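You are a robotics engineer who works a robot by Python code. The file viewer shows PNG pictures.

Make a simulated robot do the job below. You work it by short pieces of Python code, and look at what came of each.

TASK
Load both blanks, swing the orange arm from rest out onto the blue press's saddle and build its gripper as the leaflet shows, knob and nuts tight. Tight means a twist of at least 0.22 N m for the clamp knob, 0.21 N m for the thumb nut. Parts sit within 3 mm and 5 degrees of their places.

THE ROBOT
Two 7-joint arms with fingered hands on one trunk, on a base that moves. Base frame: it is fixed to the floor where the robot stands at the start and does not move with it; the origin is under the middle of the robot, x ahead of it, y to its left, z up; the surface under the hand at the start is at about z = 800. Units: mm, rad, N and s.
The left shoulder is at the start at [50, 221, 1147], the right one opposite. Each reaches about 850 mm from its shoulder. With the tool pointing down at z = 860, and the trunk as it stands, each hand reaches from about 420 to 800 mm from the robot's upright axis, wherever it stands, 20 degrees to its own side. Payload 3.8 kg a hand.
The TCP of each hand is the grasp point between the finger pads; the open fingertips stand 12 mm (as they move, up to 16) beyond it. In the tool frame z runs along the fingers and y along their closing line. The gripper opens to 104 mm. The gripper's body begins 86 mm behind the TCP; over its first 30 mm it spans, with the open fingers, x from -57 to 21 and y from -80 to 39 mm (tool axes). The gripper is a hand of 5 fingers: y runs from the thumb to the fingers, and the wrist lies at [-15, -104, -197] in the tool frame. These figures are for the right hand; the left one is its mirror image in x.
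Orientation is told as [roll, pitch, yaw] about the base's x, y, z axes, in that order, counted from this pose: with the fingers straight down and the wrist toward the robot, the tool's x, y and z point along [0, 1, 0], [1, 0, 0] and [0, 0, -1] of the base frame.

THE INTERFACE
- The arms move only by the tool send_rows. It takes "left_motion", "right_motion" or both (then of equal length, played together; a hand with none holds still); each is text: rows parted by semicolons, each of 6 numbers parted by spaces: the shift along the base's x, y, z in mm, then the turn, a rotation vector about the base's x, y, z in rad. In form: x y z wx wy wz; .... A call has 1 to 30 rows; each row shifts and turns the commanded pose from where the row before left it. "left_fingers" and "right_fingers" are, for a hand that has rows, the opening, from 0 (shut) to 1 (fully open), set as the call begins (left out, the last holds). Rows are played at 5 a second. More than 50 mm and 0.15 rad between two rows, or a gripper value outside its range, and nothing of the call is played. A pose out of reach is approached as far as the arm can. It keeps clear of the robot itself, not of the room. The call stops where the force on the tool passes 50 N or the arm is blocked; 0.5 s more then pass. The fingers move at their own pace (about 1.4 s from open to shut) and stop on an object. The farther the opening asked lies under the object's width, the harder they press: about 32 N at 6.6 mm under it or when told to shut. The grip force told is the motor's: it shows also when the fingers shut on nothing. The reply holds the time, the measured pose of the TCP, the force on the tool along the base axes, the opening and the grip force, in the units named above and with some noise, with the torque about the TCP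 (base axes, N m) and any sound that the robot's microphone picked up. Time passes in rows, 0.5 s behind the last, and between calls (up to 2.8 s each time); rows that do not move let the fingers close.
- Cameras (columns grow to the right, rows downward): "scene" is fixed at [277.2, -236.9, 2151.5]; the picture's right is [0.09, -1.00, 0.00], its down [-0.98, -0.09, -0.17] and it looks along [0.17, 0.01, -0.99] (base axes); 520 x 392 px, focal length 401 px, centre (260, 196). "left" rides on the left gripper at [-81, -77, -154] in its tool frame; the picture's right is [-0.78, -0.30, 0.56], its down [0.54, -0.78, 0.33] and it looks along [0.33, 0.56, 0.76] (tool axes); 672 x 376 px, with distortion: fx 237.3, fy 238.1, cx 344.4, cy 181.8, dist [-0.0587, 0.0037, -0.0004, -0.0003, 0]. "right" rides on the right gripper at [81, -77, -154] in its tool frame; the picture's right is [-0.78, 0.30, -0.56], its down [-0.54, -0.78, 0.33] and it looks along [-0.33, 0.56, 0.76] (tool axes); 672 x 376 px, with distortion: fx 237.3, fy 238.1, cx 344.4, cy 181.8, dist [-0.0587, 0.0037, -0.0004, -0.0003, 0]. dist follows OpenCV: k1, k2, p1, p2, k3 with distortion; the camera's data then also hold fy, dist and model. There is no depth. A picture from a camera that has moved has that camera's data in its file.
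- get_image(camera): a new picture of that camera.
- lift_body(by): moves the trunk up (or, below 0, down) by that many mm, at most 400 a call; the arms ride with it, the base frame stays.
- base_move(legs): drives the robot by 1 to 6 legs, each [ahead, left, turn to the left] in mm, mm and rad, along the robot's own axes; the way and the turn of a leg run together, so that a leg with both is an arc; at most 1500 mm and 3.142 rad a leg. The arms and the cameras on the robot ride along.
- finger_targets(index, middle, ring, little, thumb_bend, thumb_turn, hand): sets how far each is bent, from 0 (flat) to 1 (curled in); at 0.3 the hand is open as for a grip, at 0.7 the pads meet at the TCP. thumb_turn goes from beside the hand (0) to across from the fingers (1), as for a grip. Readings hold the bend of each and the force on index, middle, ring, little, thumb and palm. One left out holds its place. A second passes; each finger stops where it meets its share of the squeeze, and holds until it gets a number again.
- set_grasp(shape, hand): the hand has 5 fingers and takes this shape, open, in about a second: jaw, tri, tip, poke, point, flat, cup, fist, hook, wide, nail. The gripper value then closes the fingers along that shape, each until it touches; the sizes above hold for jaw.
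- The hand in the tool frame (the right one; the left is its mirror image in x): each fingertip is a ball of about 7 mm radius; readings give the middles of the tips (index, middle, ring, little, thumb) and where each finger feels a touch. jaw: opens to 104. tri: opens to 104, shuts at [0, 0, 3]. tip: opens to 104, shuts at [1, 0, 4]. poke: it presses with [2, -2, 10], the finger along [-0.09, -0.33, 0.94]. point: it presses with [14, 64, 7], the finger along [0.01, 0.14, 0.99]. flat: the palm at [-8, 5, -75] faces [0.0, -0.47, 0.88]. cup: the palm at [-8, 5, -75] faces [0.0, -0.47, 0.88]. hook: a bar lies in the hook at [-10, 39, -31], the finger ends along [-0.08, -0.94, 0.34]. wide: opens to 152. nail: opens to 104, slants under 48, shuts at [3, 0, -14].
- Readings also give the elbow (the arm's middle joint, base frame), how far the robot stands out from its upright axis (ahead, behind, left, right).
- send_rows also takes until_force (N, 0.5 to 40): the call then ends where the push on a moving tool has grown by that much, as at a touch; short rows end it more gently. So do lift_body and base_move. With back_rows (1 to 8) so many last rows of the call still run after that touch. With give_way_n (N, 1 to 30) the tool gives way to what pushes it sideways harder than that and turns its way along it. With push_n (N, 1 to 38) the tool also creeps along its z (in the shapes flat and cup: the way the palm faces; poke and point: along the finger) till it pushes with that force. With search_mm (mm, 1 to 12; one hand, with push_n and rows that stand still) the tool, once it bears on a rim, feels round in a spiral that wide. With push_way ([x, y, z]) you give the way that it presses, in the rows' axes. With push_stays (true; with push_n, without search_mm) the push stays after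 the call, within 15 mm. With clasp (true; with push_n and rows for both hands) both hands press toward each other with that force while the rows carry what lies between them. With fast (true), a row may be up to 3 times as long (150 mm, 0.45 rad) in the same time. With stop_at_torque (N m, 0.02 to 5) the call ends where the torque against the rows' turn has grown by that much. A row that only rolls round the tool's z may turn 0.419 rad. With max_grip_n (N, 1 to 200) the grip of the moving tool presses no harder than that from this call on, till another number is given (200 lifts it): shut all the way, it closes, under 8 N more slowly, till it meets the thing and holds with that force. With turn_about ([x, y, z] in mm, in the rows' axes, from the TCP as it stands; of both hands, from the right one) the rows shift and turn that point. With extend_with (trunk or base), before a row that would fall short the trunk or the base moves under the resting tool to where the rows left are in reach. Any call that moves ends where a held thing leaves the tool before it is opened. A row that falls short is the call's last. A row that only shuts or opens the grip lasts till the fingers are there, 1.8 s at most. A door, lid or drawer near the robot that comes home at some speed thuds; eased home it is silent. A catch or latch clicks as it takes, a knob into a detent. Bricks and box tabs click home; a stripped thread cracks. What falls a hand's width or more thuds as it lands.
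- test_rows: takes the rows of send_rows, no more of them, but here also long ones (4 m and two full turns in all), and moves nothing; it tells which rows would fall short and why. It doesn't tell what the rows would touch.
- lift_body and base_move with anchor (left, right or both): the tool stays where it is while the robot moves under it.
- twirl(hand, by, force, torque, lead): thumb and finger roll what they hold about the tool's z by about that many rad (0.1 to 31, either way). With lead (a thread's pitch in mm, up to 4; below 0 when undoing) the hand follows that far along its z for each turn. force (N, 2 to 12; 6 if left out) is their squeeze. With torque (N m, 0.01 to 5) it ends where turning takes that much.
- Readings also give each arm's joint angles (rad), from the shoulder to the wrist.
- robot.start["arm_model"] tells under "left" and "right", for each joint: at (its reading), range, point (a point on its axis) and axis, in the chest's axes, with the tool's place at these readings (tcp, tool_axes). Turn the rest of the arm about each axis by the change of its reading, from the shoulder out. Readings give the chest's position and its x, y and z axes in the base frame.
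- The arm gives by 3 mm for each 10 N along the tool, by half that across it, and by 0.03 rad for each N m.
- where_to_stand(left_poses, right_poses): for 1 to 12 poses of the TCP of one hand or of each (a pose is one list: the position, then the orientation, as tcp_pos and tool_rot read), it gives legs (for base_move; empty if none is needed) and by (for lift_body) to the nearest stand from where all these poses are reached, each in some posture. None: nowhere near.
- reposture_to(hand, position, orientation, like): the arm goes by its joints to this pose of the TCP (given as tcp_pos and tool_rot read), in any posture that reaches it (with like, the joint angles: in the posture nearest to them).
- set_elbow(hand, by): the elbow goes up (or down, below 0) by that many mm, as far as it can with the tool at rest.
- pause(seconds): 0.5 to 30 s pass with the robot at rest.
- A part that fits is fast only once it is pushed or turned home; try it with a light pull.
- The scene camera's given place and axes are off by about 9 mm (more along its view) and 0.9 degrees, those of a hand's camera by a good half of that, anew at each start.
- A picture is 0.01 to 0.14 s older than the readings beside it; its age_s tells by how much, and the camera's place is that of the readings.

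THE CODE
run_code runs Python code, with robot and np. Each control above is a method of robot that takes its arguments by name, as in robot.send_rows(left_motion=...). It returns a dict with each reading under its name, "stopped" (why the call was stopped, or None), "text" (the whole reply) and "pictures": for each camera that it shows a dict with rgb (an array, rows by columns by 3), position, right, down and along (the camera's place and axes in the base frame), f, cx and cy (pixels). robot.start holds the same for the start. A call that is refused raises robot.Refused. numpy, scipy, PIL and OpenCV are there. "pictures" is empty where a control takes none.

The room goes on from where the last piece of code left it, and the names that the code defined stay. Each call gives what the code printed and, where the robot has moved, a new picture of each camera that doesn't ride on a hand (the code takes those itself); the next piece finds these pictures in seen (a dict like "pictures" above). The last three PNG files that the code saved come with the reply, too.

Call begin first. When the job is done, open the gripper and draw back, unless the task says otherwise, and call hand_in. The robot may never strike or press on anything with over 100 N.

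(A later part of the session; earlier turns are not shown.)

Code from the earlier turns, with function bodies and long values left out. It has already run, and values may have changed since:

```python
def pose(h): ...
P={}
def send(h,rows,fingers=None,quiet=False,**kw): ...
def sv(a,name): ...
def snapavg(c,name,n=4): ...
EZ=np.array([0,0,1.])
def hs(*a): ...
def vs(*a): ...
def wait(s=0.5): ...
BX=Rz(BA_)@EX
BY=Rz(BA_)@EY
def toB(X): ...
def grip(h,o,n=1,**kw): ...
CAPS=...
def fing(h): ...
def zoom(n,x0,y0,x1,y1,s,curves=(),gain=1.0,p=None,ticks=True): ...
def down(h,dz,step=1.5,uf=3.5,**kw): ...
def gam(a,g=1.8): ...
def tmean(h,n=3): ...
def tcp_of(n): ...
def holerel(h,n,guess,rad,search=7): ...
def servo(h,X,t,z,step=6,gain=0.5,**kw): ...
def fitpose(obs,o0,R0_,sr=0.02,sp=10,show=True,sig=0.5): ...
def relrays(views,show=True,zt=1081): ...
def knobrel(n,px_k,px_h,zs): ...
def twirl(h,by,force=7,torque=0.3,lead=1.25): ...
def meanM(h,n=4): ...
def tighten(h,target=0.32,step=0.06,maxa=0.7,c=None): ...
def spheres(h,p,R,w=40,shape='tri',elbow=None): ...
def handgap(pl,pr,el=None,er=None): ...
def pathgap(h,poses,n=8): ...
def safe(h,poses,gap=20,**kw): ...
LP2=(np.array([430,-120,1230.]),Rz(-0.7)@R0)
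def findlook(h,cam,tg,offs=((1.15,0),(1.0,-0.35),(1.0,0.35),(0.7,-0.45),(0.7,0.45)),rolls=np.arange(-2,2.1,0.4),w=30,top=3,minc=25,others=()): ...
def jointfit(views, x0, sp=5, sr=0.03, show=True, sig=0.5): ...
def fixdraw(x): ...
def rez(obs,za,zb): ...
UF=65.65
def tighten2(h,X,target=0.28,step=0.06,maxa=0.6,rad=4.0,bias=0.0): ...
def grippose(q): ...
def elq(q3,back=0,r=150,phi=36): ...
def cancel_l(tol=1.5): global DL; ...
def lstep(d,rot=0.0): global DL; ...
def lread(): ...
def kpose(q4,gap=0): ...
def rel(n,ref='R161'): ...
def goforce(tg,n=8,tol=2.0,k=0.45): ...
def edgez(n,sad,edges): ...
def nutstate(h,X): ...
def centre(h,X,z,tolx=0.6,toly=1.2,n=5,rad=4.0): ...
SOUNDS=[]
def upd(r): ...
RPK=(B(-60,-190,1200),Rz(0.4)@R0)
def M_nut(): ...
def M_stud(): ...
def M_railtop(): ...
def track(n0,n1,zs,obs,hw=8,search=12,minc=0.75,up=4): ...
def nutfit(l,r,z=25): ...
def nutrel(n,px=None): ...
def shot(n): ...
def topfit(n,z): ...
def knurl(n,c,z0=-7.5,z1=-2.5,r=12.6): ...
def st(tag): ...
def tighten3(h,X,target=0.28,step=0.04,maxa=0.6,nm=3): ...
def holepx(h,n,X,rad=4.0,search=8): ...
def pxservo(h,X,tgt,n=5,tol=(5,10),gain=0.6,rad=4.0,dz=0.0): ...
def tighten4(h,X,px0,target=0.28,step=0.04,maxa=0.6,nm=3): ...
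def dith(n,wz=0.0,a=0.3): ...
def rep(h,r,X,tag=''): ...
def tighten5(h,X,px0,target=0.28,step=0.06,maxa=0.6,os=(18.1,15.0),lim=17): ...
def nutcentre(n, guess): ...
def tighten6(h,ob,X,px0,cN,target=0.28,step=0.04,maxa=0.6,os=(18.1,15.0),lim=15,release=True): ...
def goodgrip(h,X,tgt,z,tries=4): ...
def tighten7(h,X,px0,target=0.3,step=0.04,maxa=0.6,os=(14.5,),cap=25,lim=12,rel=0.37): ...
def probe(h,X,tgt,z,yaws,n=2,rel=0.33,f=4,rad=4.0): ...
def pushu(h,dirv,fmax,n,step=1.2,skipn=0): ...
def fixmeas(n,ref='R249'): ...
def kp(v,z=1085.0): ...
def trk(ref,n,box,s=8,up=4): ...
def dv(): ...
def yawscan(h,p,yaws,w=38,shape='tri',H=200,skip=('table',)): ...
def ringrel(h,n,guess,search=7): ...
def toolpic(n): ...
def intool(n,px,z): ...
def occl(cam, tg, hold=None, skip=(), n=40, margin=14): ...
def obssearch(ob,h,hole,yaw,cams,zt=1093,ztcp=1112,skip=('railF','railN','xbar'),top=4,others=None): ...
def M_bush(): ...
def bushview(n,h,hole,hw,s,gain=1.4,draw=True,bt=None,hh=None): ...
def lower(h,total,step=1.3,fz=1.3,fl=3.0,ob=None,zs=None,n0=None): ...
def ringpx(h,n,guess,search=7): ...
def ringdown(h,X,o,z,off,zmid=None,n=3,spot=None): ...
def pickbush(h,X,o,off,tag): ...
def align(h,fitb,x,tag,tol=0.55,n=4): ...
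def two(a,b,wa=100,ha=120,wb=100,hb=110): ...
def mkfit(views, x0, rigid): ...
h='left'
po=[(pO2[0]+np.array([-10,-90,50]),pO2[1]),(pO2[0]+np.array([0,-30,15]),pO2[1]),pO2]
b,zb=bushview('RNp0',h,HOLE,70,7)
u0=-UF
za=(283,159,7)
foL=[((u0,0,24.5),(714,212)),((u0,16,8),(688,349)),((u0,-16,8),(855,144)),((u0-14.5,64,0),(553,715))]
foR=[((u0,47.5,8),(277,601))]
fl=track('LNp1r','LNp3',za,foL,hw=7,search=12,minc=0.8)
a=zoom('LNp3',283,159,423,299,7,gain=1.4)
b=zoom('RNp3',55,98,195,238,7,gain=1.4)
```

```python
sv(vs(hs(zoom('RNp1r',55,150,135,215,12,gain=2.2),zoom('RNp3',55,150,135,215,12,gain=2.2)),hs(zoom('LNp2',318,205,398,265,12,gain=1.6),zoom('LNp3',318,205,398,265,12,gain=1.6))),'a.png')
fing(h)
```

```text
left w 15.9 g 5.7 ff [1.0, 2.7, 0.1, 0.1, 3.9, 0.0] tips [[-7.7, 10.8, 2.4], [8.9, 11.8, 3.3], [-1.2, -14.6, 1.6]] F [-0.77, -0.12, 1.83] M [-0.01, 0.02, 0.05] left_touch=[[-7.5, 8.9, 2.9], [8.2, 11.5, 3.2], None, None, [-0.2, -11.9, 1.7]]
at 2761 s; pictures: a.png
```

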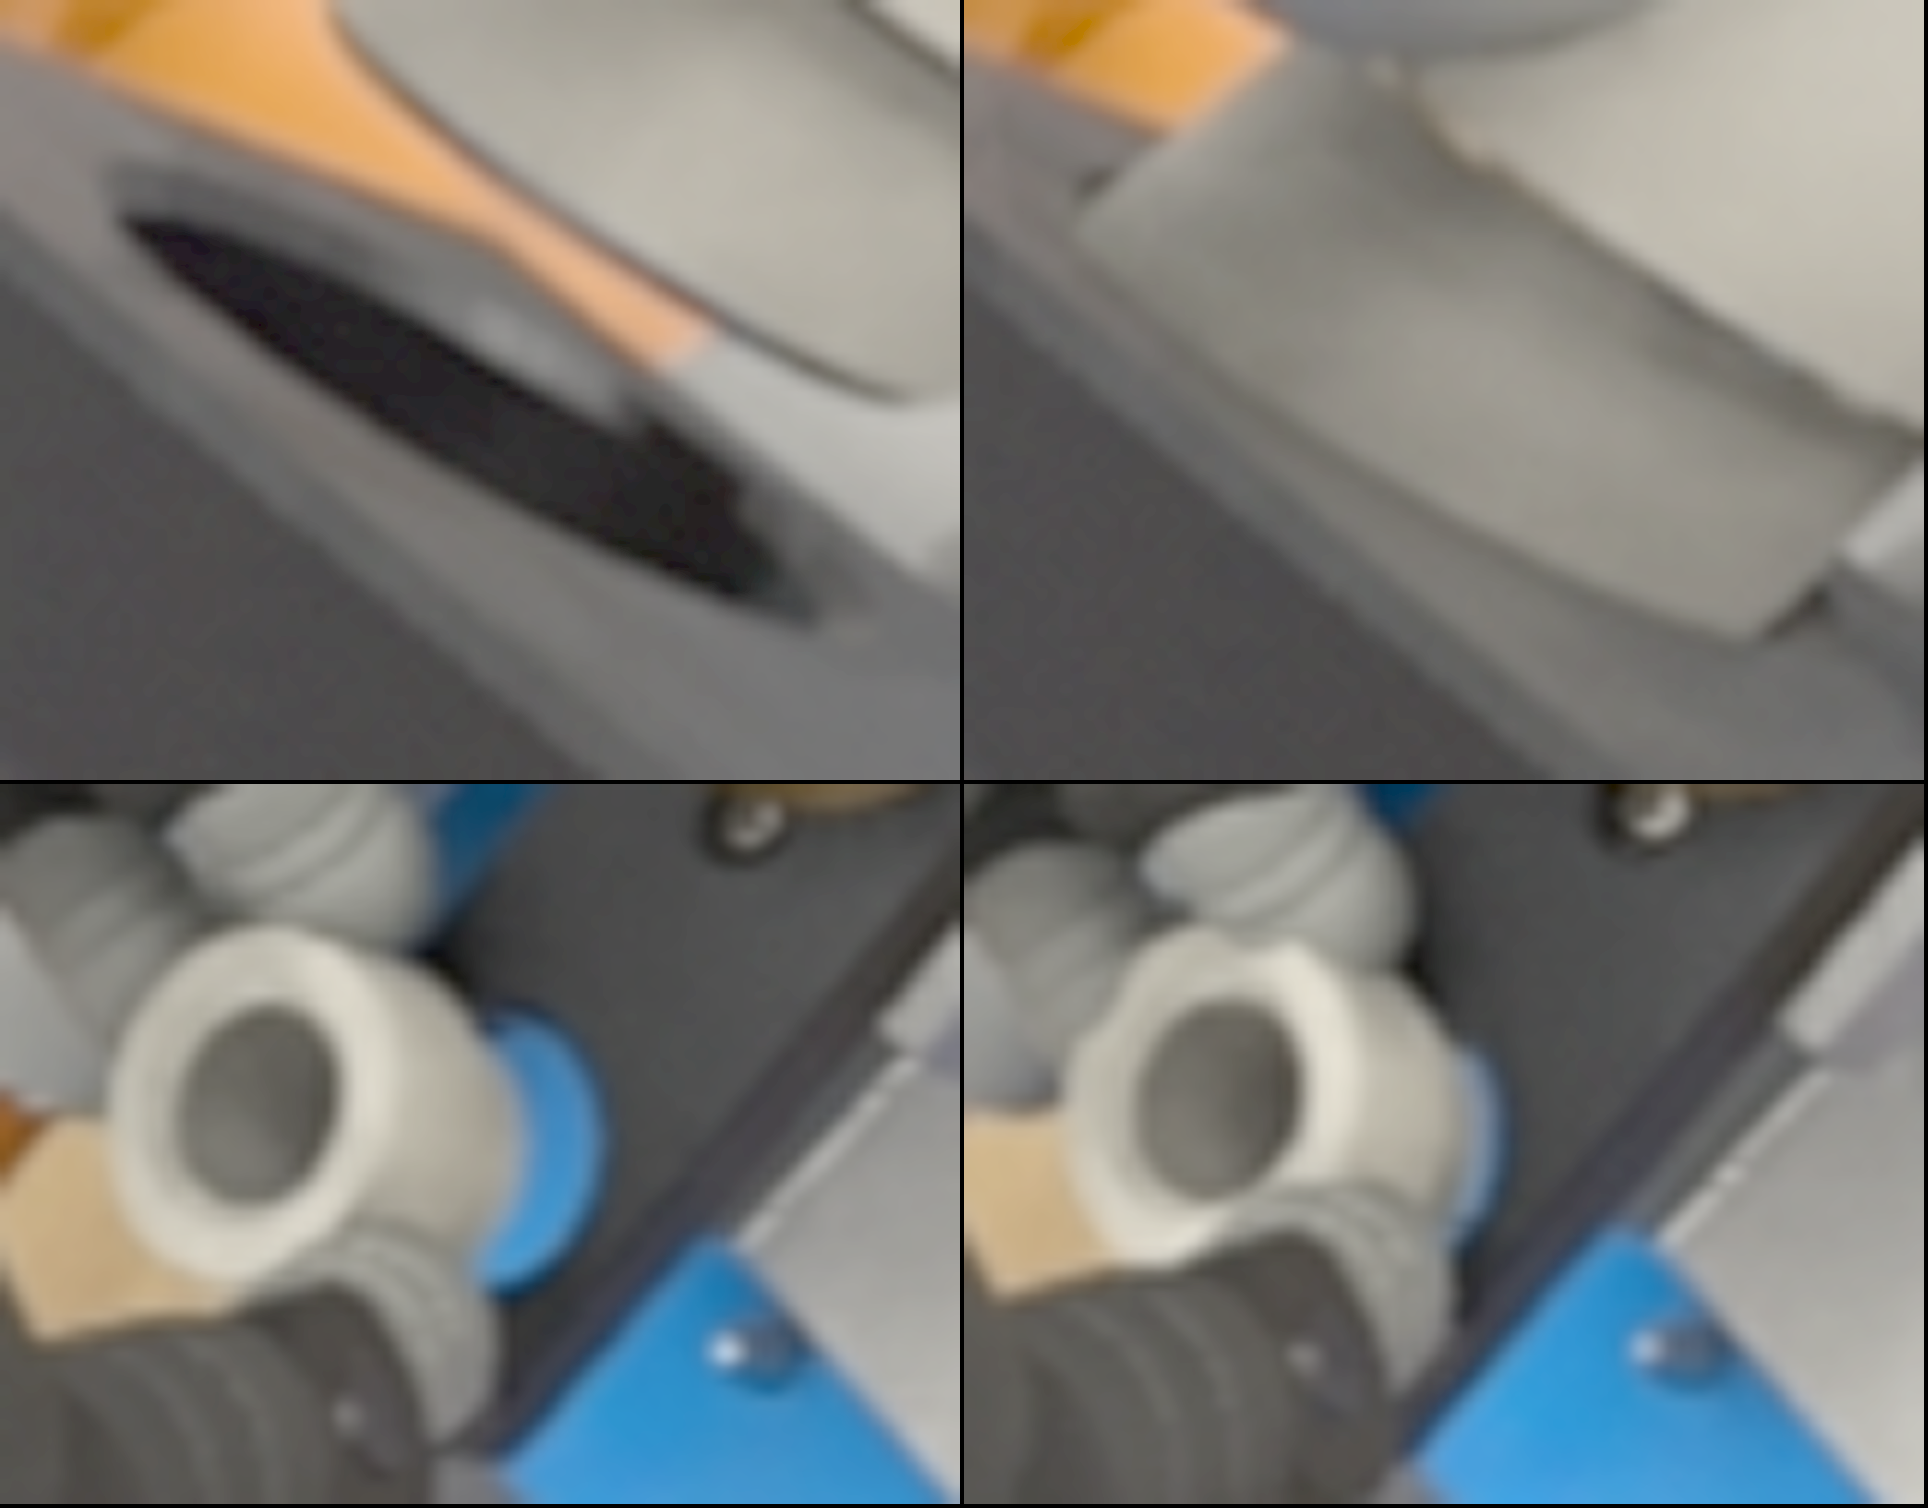

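```python
send(h,[np.r_[0,0,1.6,0,0,0]]*2,quiet=True); wait(0.8); fing(h)
snapavg('left','LNp4',3); snapavg('right','RNp4',3)
a=zoom('LNp4',283,159,423,299,7,gain=1.4); b=zoom('RNp4',55,98,195,238,7,gain=1.4)
sv(hs(a,b),'a.png')
```

```text
left w 15.2 g 5.4 ff [1.0, 4.0, 0.1, 0.1, 3.7, 0.1] tips [[-7.7, 10.8, 2.4], [8.0, 11.8, 3.9], [-0.6, -15.6, 2.9]] F [-0.27, 0.03, -0.02] M [0.0, -0.04, 0.0] left_touch=[[-6.6, 8.7, 2.8], [5.4, 9.9, 6.1], None, None, [-0.1, -13.1, 2.0]]
at 2762 s; pictures: scene, a.png
```

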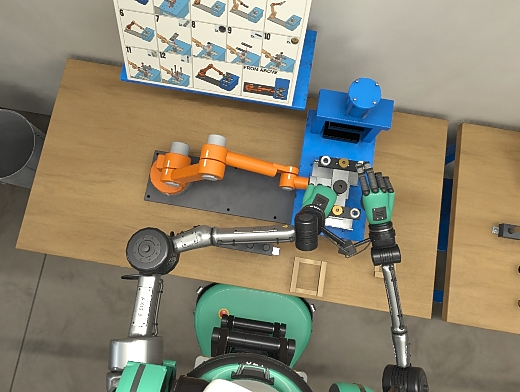

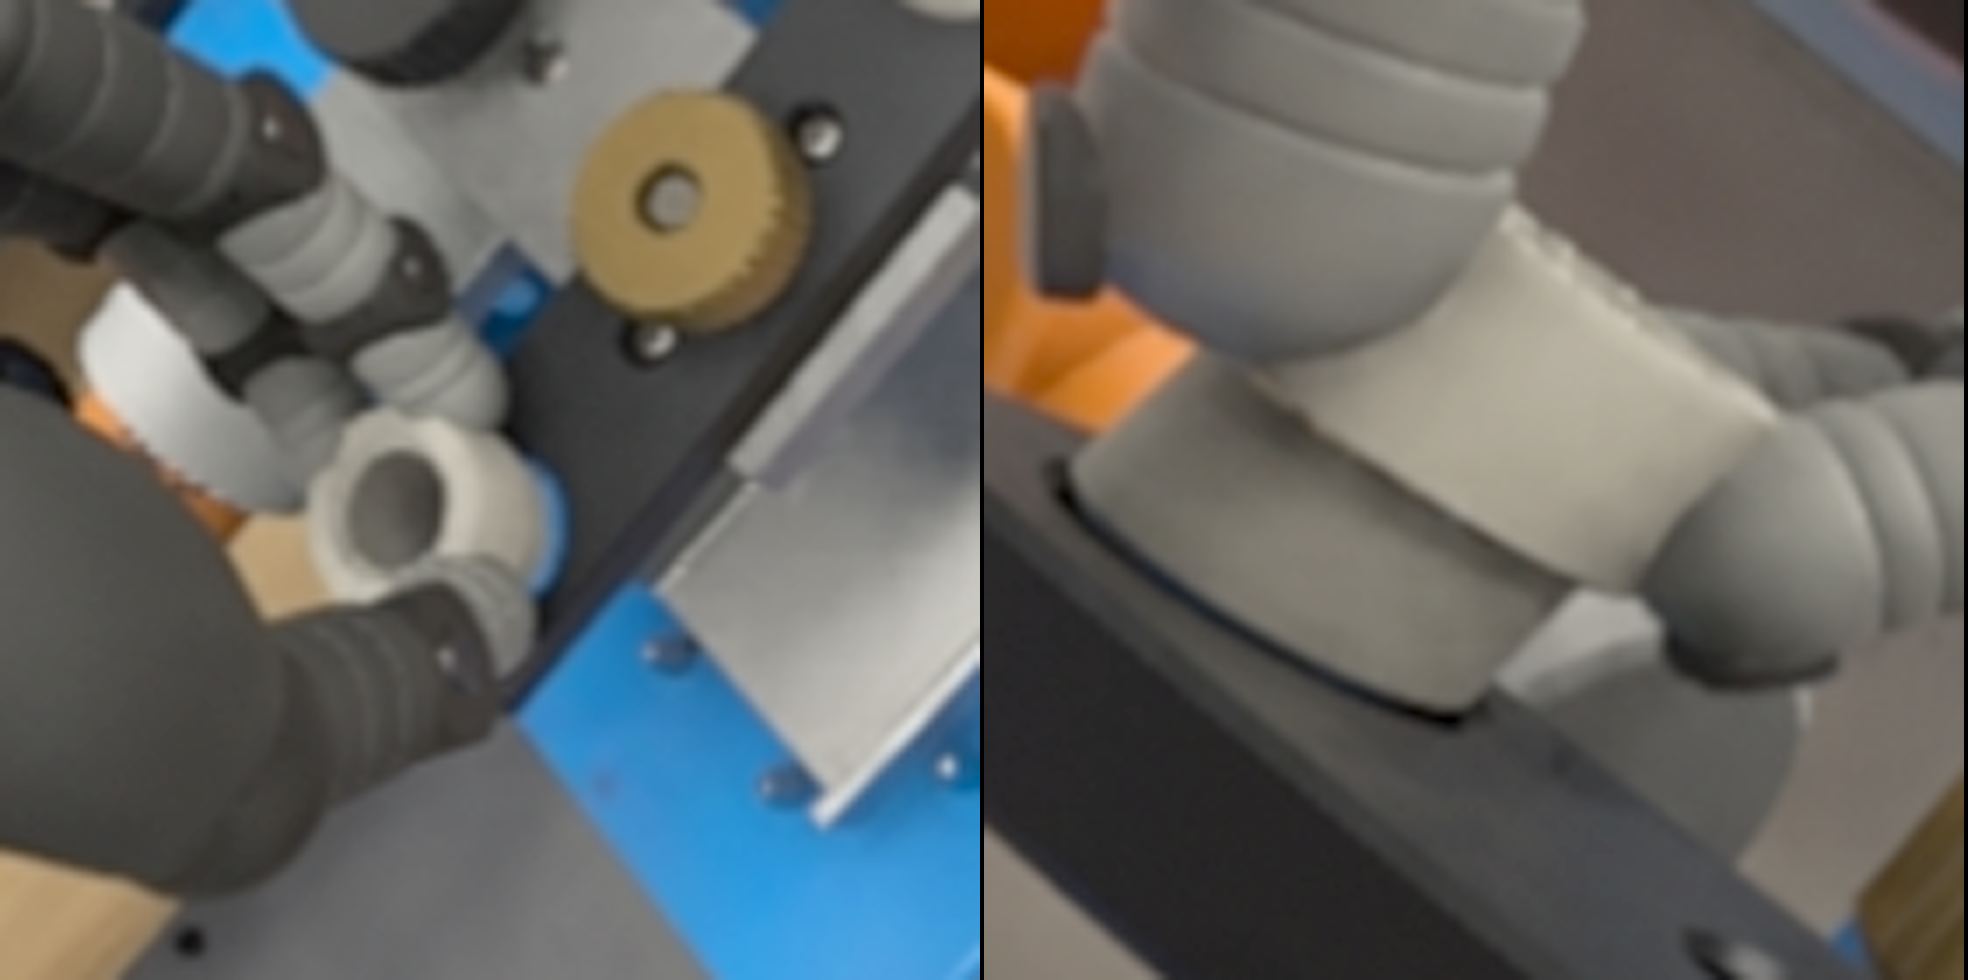

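```python
send(h,[np.r_[-BX*1.25-BY*0.65,0,0,0]],quiet=True); wait(0.8); fing(h); print(toB(pose(h)[0]))
snapavg('left','LNp4',3); snapavg('right','RNp4',3)
a=zoom('LNp4',283,159,423,299,7,gain=1.4); b=zoom('RNp4',55,98,195,238,7,gain=1.4)
sv(hs(a,b),'a.png')
```

```text
left w 15.2 g 5.3 ff [1.0, 3.9, 0.0, 0.1, 3.7, 0.1] tips [[-7.7, 10.8, 2.4], [8.0, 11.8, 3.9], [-0.6, -15.6, 2.9]] F [-0.05, 0.0, -0.38] M [-0.02, 0.02, 0.0] left_touch=[[-7.0, 9.5, 2.8], [6.6, 10.3, 6.7], None, None, [0.0, -13.4, 1.7]]
[ -69.98   49.19 1110.  ]
at 2764 s; pictures: scene, a.png
```

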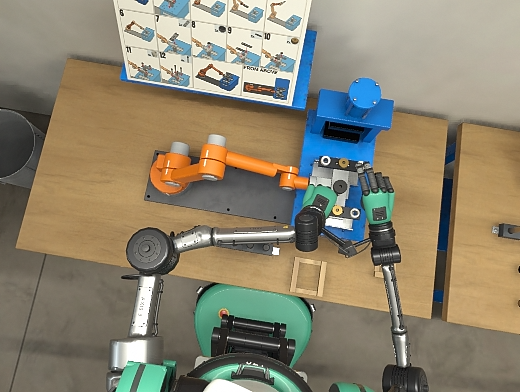

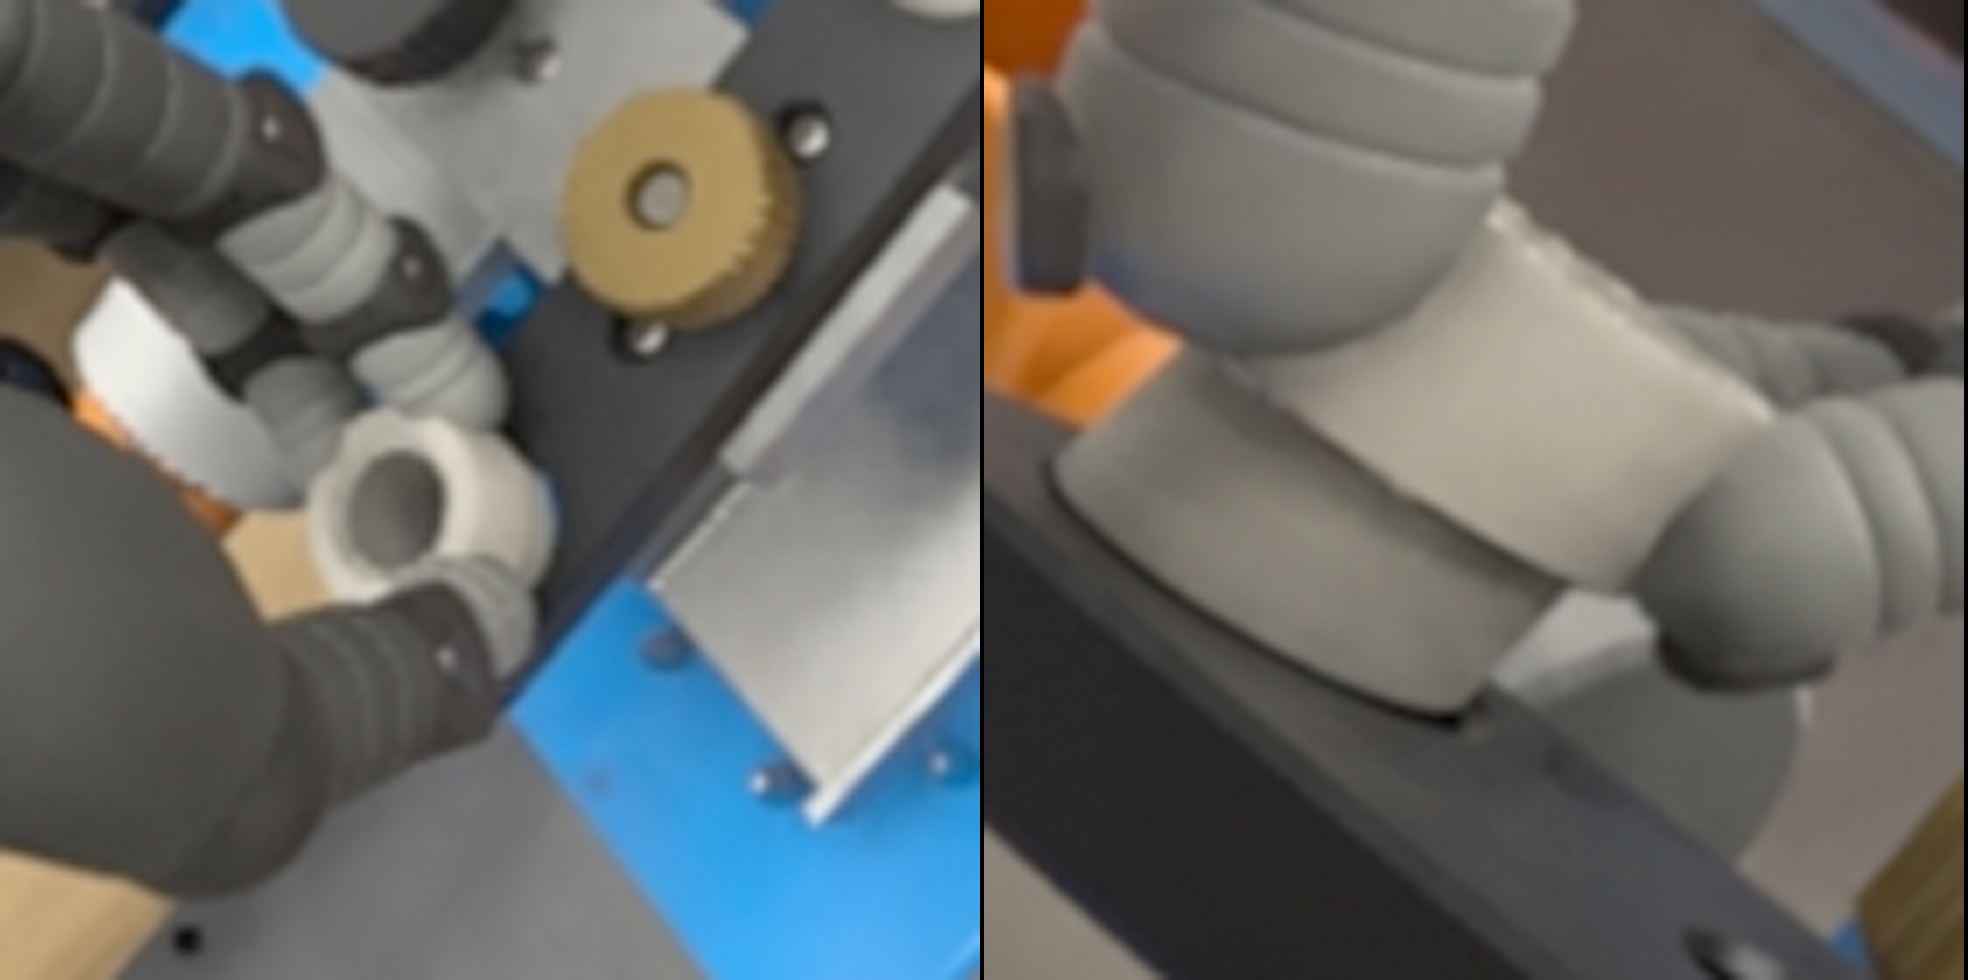

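```python
send(h,[np.r_[BX*0.35-BY*0.3,-1,0,0,0][[0,1,2,3,4,5]]*0+np.r_[BX*0.35-BY*0.3,0,0,0]],quiet=True); wait(0.5)
ok,d=lower(h,7.5,step=1.25)
snapavg('left','LNp3',3); snapavg('right','RNp3',3)
a=zoom('LNp3',283,159,423,299,7,gain=1.4); b=zoom('RNp3',55,98,195,238,7,gain=1.4)
sv(hs(a,b),'a.png')
```

```text
down 1.2 [ -69.32   49.83 1108.5 ] F [ 0.   -0.04 -0.06] w 15.1
down 2.5 [ -68.91   49.75 1107.8 ] F [0.53 0.09 0.97] w 15.1
down 3.8 [ -68.8    47.95 1106.1 ] F [ 0.06 -0.09 -0.24] w 14.2
down 5.0 [ -69.65   48.6  1104.  ] F [1.15 0.26 0.6 ] w 13.9
down 6.2 [ -68.1   49.6 1102.4] F [-0.17  0.04 -0.38] w 12.9
down 7.5 [ -68.     49.61 1102.4 ] F [ 0.13 -0.32 -0.6 ] w 13.2
at 2771 s; pictures: scene, a.png
```

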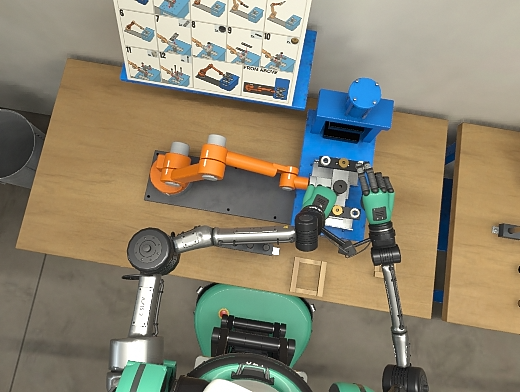

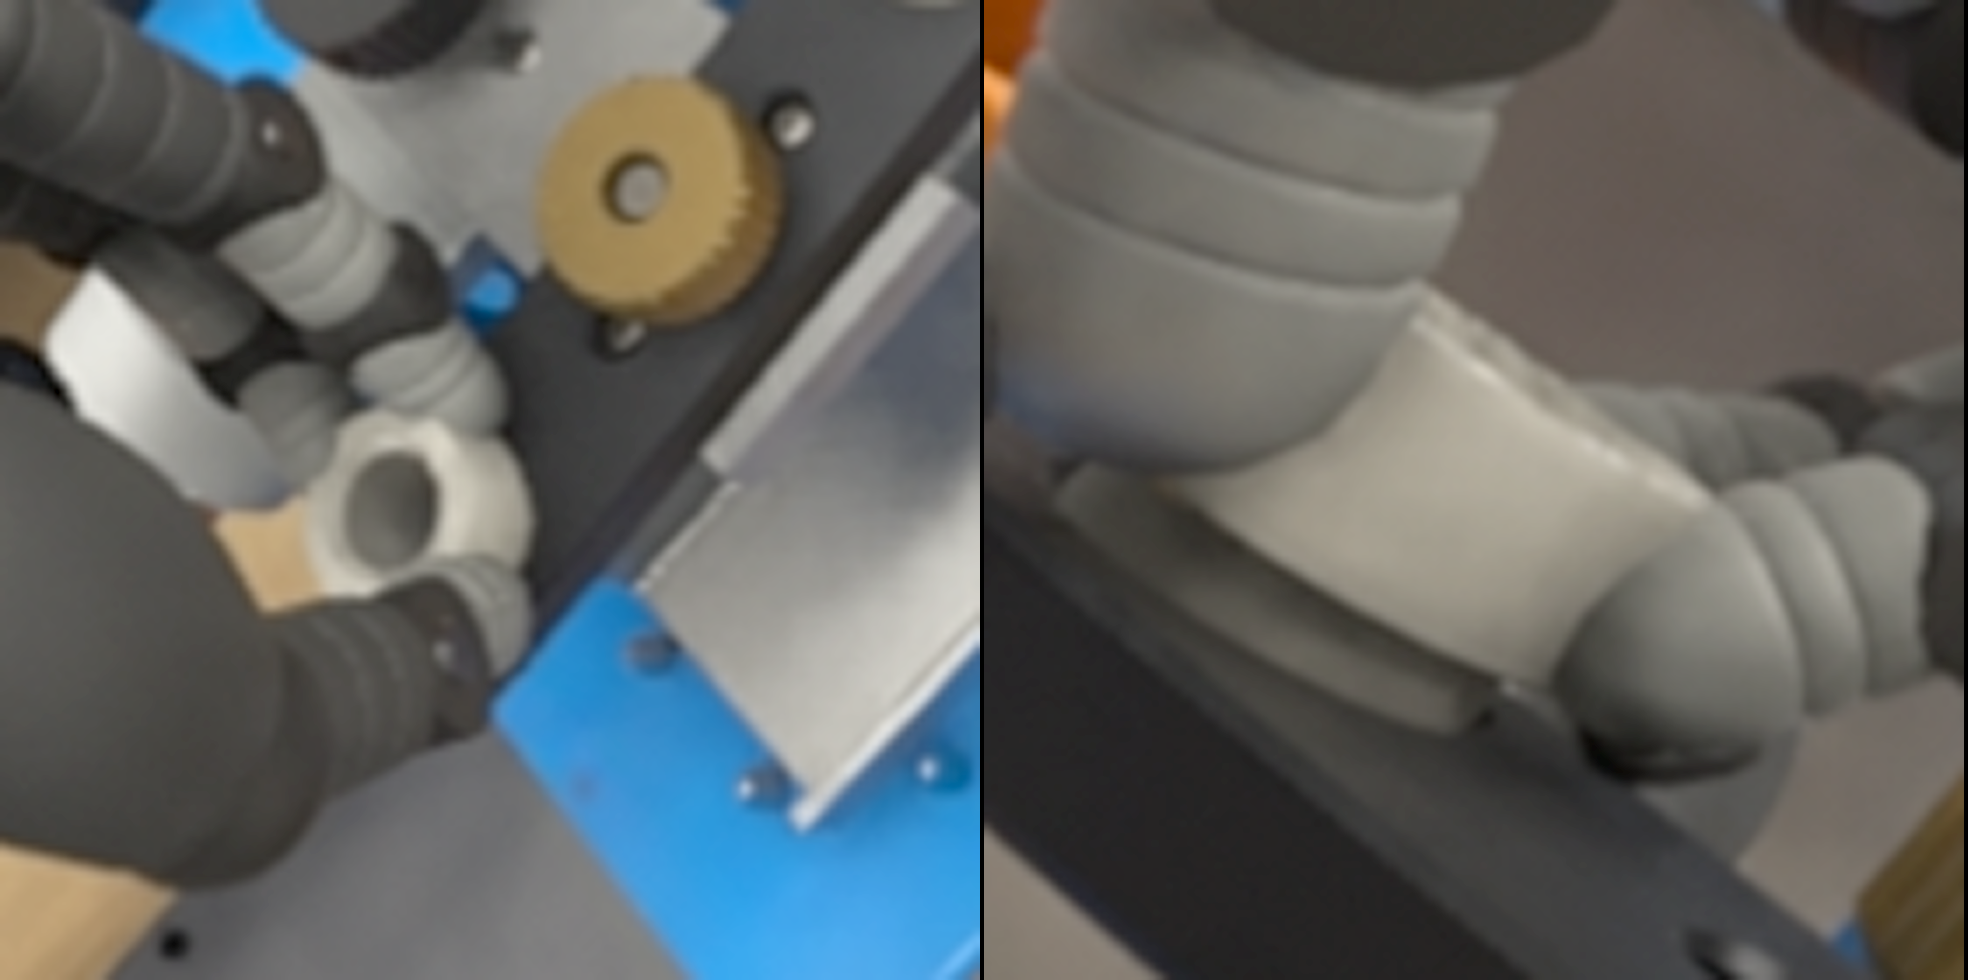

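```python
grip(h,0.22,n=3); grip(h,0.32,n=3); wait(0.6); fing(h)
snapavg('left','LNp5',3); snapavg('right','RNp5',3)
a=zoom('LNp5',283,159,423,299,7,gain=1.4); b=zoom('RNp5',40,110,180,250,7,gain=1.4)
sv(hs(a,b),'a.png'); print(SOUNDS[-3:])
```

```text
left w 32.7 g 0.0 ff [0.0, 0.0, 0.0, 0.0, 0.0, 0.0] tips [[-8.0, 23.7, 4.2], [9.0, 23.0, 4.1], [0.1, -25.3, 2.7]] F [-0.12, 0.1, -0.34] M [0.01, 0.01, 0.01]
[]
at 2775 s; pictures: scene, a.png
```

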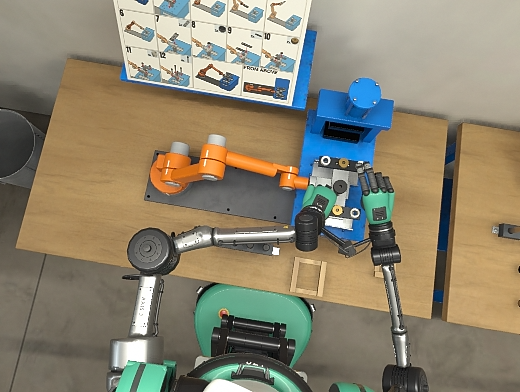

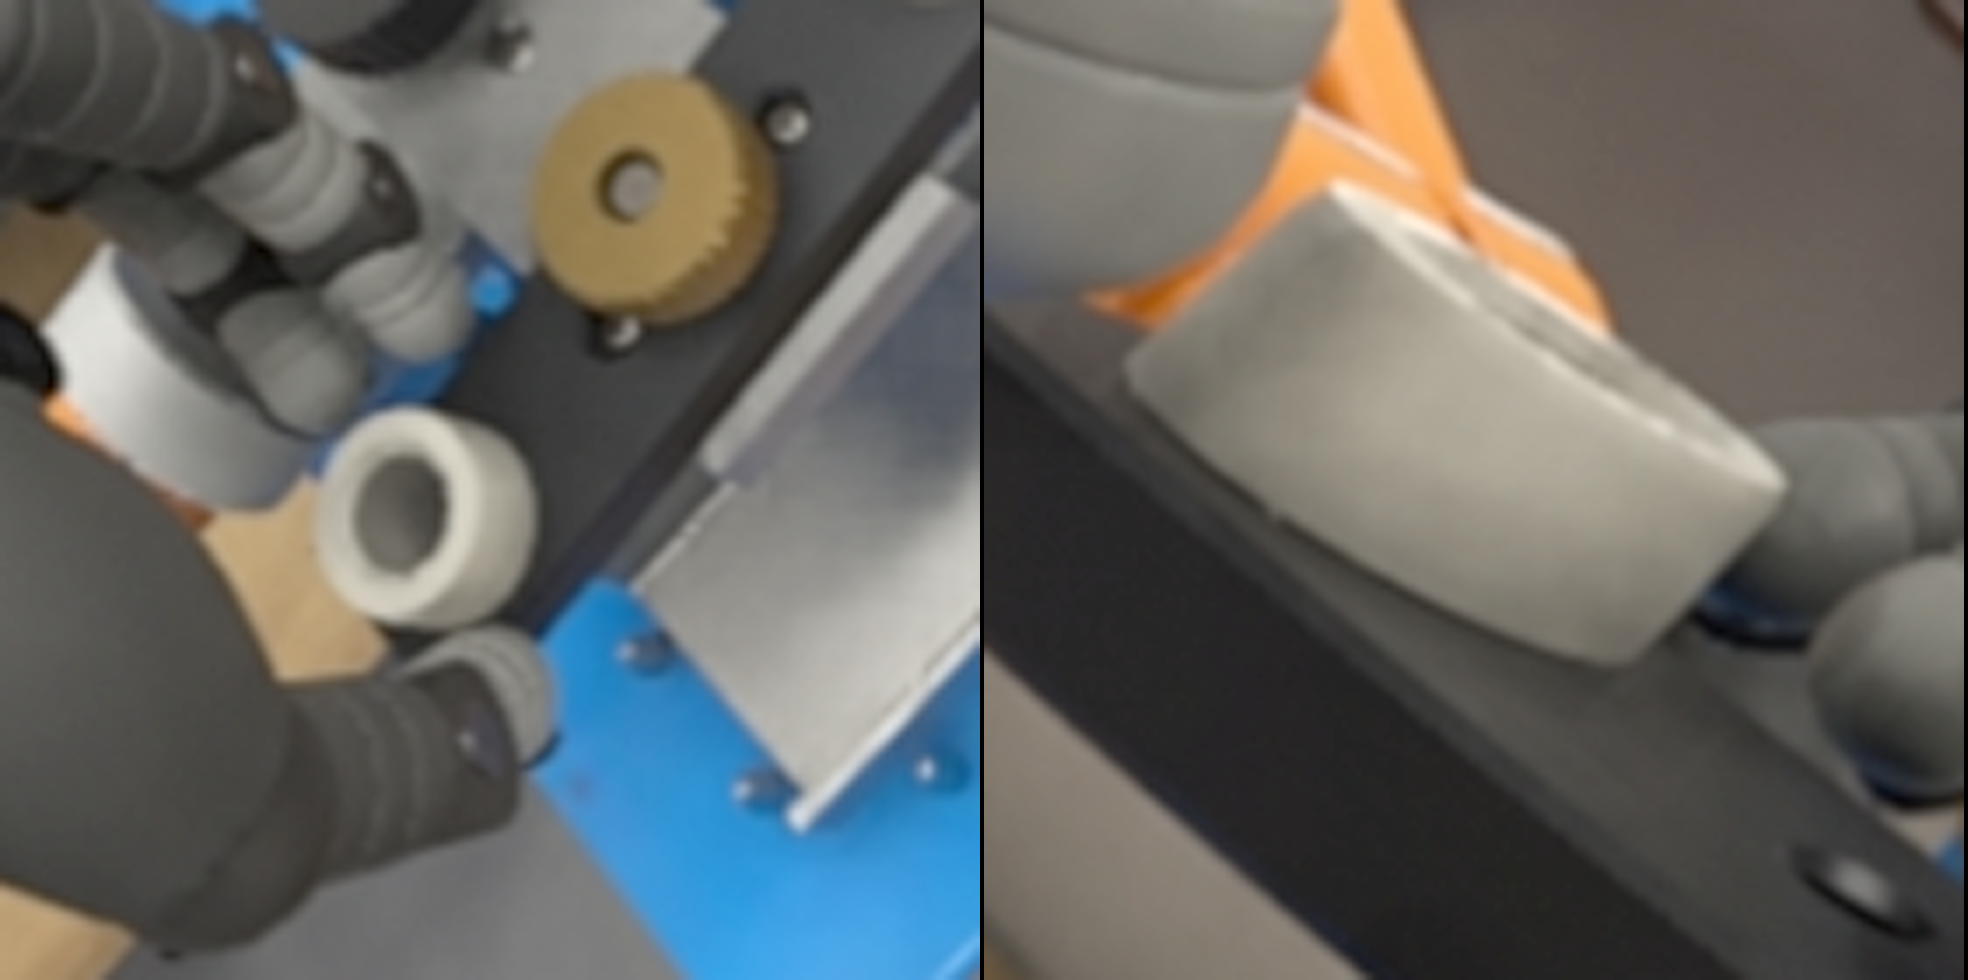

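```python
send('left',[np.r_[0,0,8,0,0,0]]*7,until_force=3)
CAPS['bushNp']=(np.array([-UF,47.5,1090.]),np.array([-UF,47.5,1091.]),13)
safe('right',[po[1],po[0],RPK],w=35,shape='tri',minc=15)
t,R=pose('left')
safe('left',[(t+EZ*40,R),LP2],w=35,shape='tri',minc=15)
print([k for k in P.keys()][:80])
import os; print(os.getcwd(), [f for f in os.listdir('.')][:50])
```

```text
t=2777.3 left pos [441.4, -396.0, 1158.1] rot [-0.004, 0.007, -0.398] F [0.8, -0.5, -0.3] M [0.01, -0.01, -0.01] w 32.7 g 0.1 stop: None left joints allow a turn about the tool's z of=[1.92, -1.396]
hand gap (56, 'finger', 'finger')
right [ 539.6 -517.6 1166.8] elbow [16.0, -670.3, 1105.6] [(57, 'bushFm', 'thumb'), (57, 'bushNm', 'thumb')]
right [ 532.9 -580.5 1202.3] elbow [-0.0, -716.4, 1149.2] [(103, 'railN', 'cam'), (106, 'bushNm', 'cam')]
right [ 434.7 -634.1 1200.2] elbow [46.4, -751.4, 1271.0] [(149, 'bushNm', 'finger'), (150, 'railN', 'finger')]
hand gap (102, 'cam', 'cam')
left [ 441.3 -395.1 1198. ] elbow [277.3, -25.9, 1326.0] [(97, 'knob', 'finger'), (97, 'nutN', 'finger')]
left [ 431.4 -120.1 1231.4] elbow [166.0, 197.6, 1307.8] [(64, 'o_el', 'finger'), (73, 'o_up', 'finger')]
['s0', 'l0', 'r0', 'lf1', 's1', 'lf2', 'lf3', 'lf4', 'lf5', 'lf6', 'lf7', 'L1', 'L2', 'L3', 'R1', 'R2', 'R3', 'R4', 'R5', 'R6', 'R7', 'R8', 'R9', 'R10', 'R12', 's2', 'L4', 'L5', 'L6', 'L7', 'L8', 'L9', 'L10', 'sA', 'hl_jaw', 'hl_tri', 'hl_tip', 'hl_nail', 'sB', 'Lx', 'Rx', 'Rbody', 'L11', 'L12', 'L13', 'L14', 'L15', 'L16', 'L17', 'L18', 'L19', 'L20', 'L21', 'L22', 'L23', 'R20', 'R21', 'R22', 'R23', 'R24', 'R25', 'R26', 'R27', 'R28', 'R29', 'R30', 'R31', 'R32', 'R33', 'R34', 'L30', 'L31', 'RH1', 'RH2', 'RH3', 'L32', 'L33', 'L34', 'L35', 'L36']
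/workdir/runs/start0 ['R87.png', 'z86.png', 'R76.png', 'start_scene.png', 'bar_top3.png', 'z81.png', 'z161.png', 'now.json', 'L70.png', '.link', 'R81.png', 'z113b.png', 'z150l.png', 'z128r.png', 'L64.png', 'R159.png', 'z104.png', 'L59.png', 'z92.png', 'z127.png', 'z141.png', 'bar_top4.png', 'z94r.png', 'z164.png', 'bar_top.png', 'z88.png', 'z136.png', 'L57.png', 'L72.png', '.new', 'L66.png', 'z95.png', 'z113r.png', 'a.png', 'L73.png', 'R69.png', 'cmp150.png', 'r82top.png', 'L55.png', 'R70.png', '.mark', 'nut134.png', 'z99.png', 'z124r.png', 'L74.png', 'L81.png', 'R68.png', 'c2.png', 'c.png', 'scene.png']
at 2787 s; pictures: scene
```

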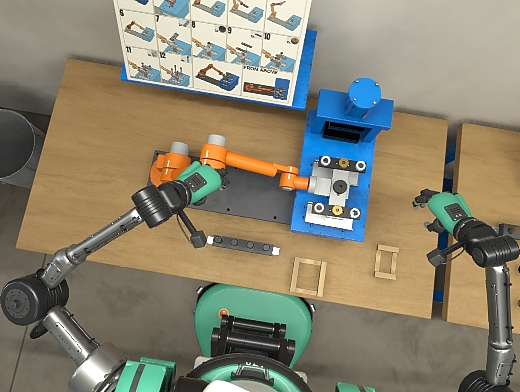

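```python
ims=[P[k]['rgb'] for k in ['lf1','lf2','lf3','lf4','lf5','lf6','lf7']]
print([i.shape for i in ims])
ims=[i for i in ims if i.shape==(376,672,3)]
while len(ims)%2: ims.append(ims[0]*0)
sv(vs(*[hs(ims[i],ims[i+1]) for i in range(0,len(ims),2)]),'a.png')
```

```text
[(376, 672, 3), (376, 672, 3), (376, 672, 3), (376, 672, 3), (376, 672, 3), (376, 672, 3), (376, 672, 3)]
at 2787 s; pictures: a.png
```

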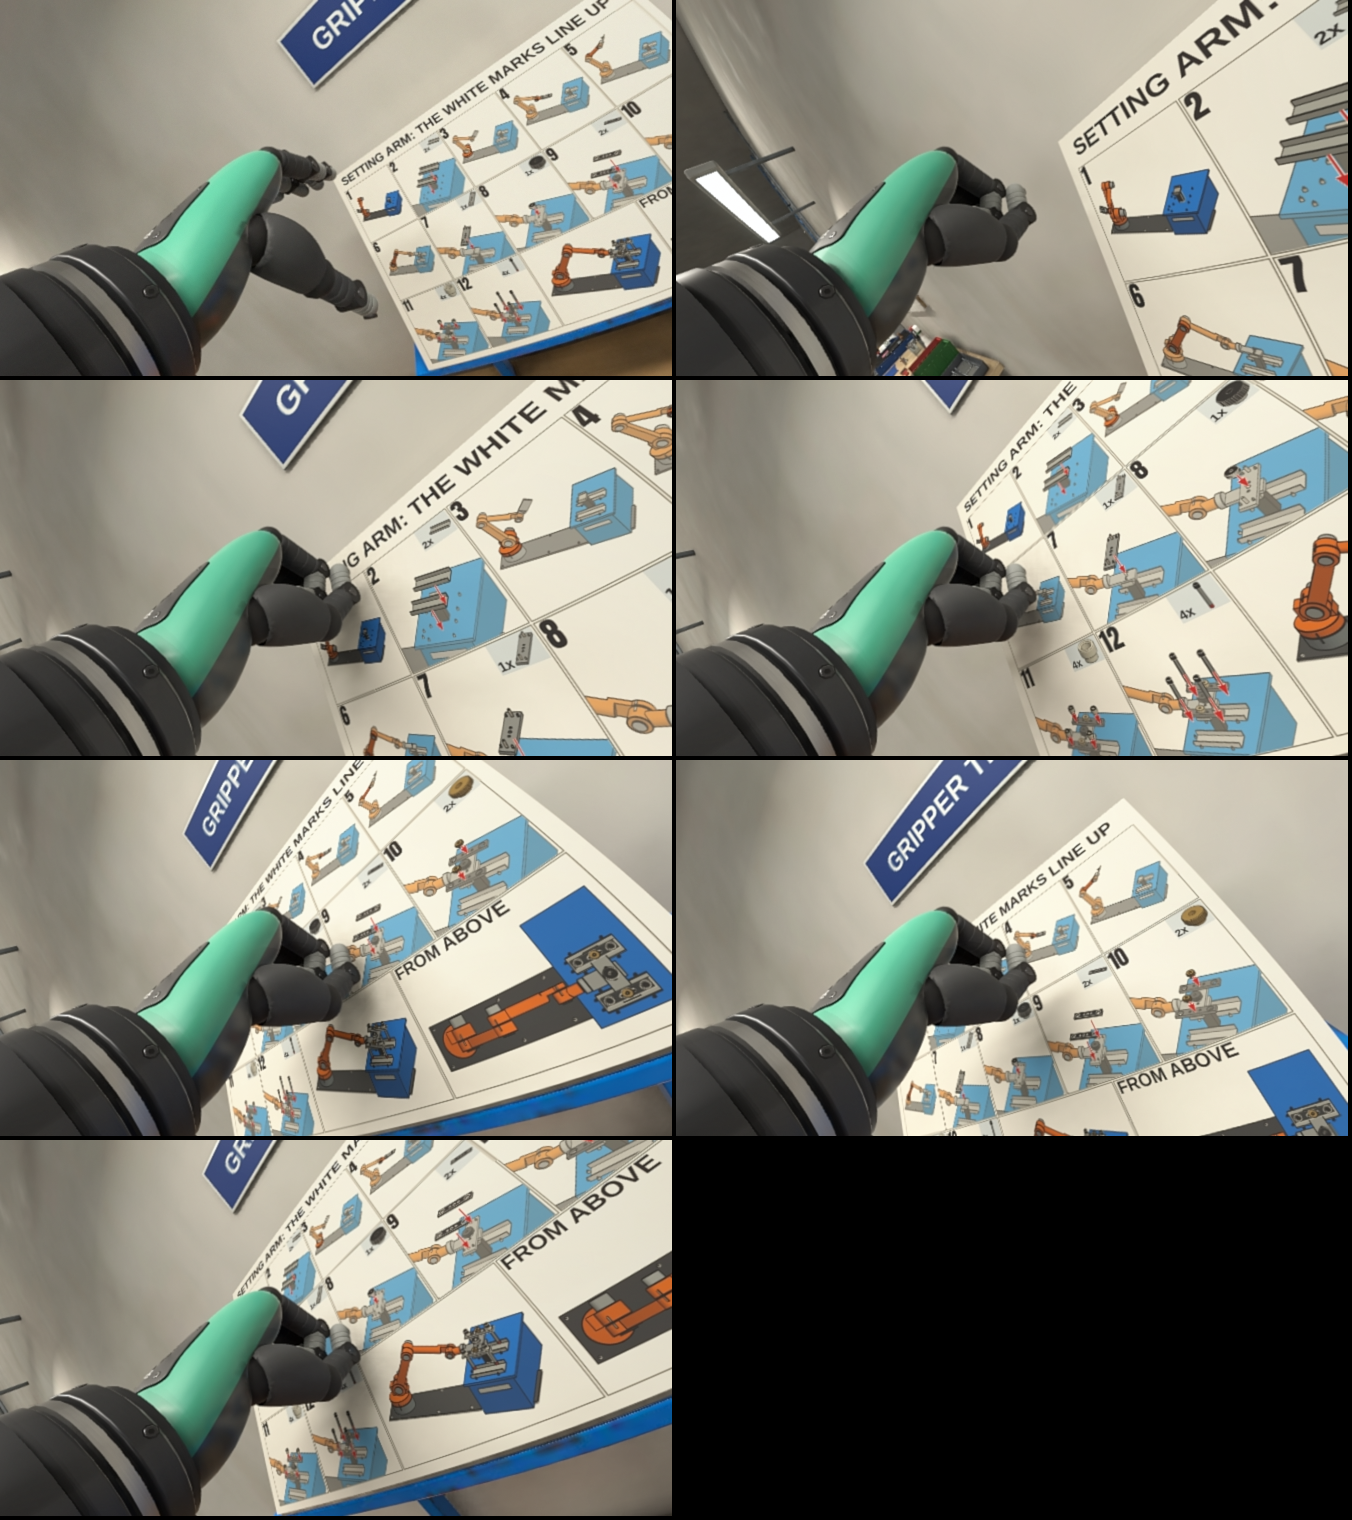

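```python
sv(hs(zoom('lf4',420,190,640,376,4,ticks=False),zoom('lf7',420,140,560,280,6,ticks=False)),'a.png')
sv(zoom('LbP0',0,0,672,376,2,ticks=False),'b.png')
```

```text
at 2787 s; pictures: a.png, b.png
```

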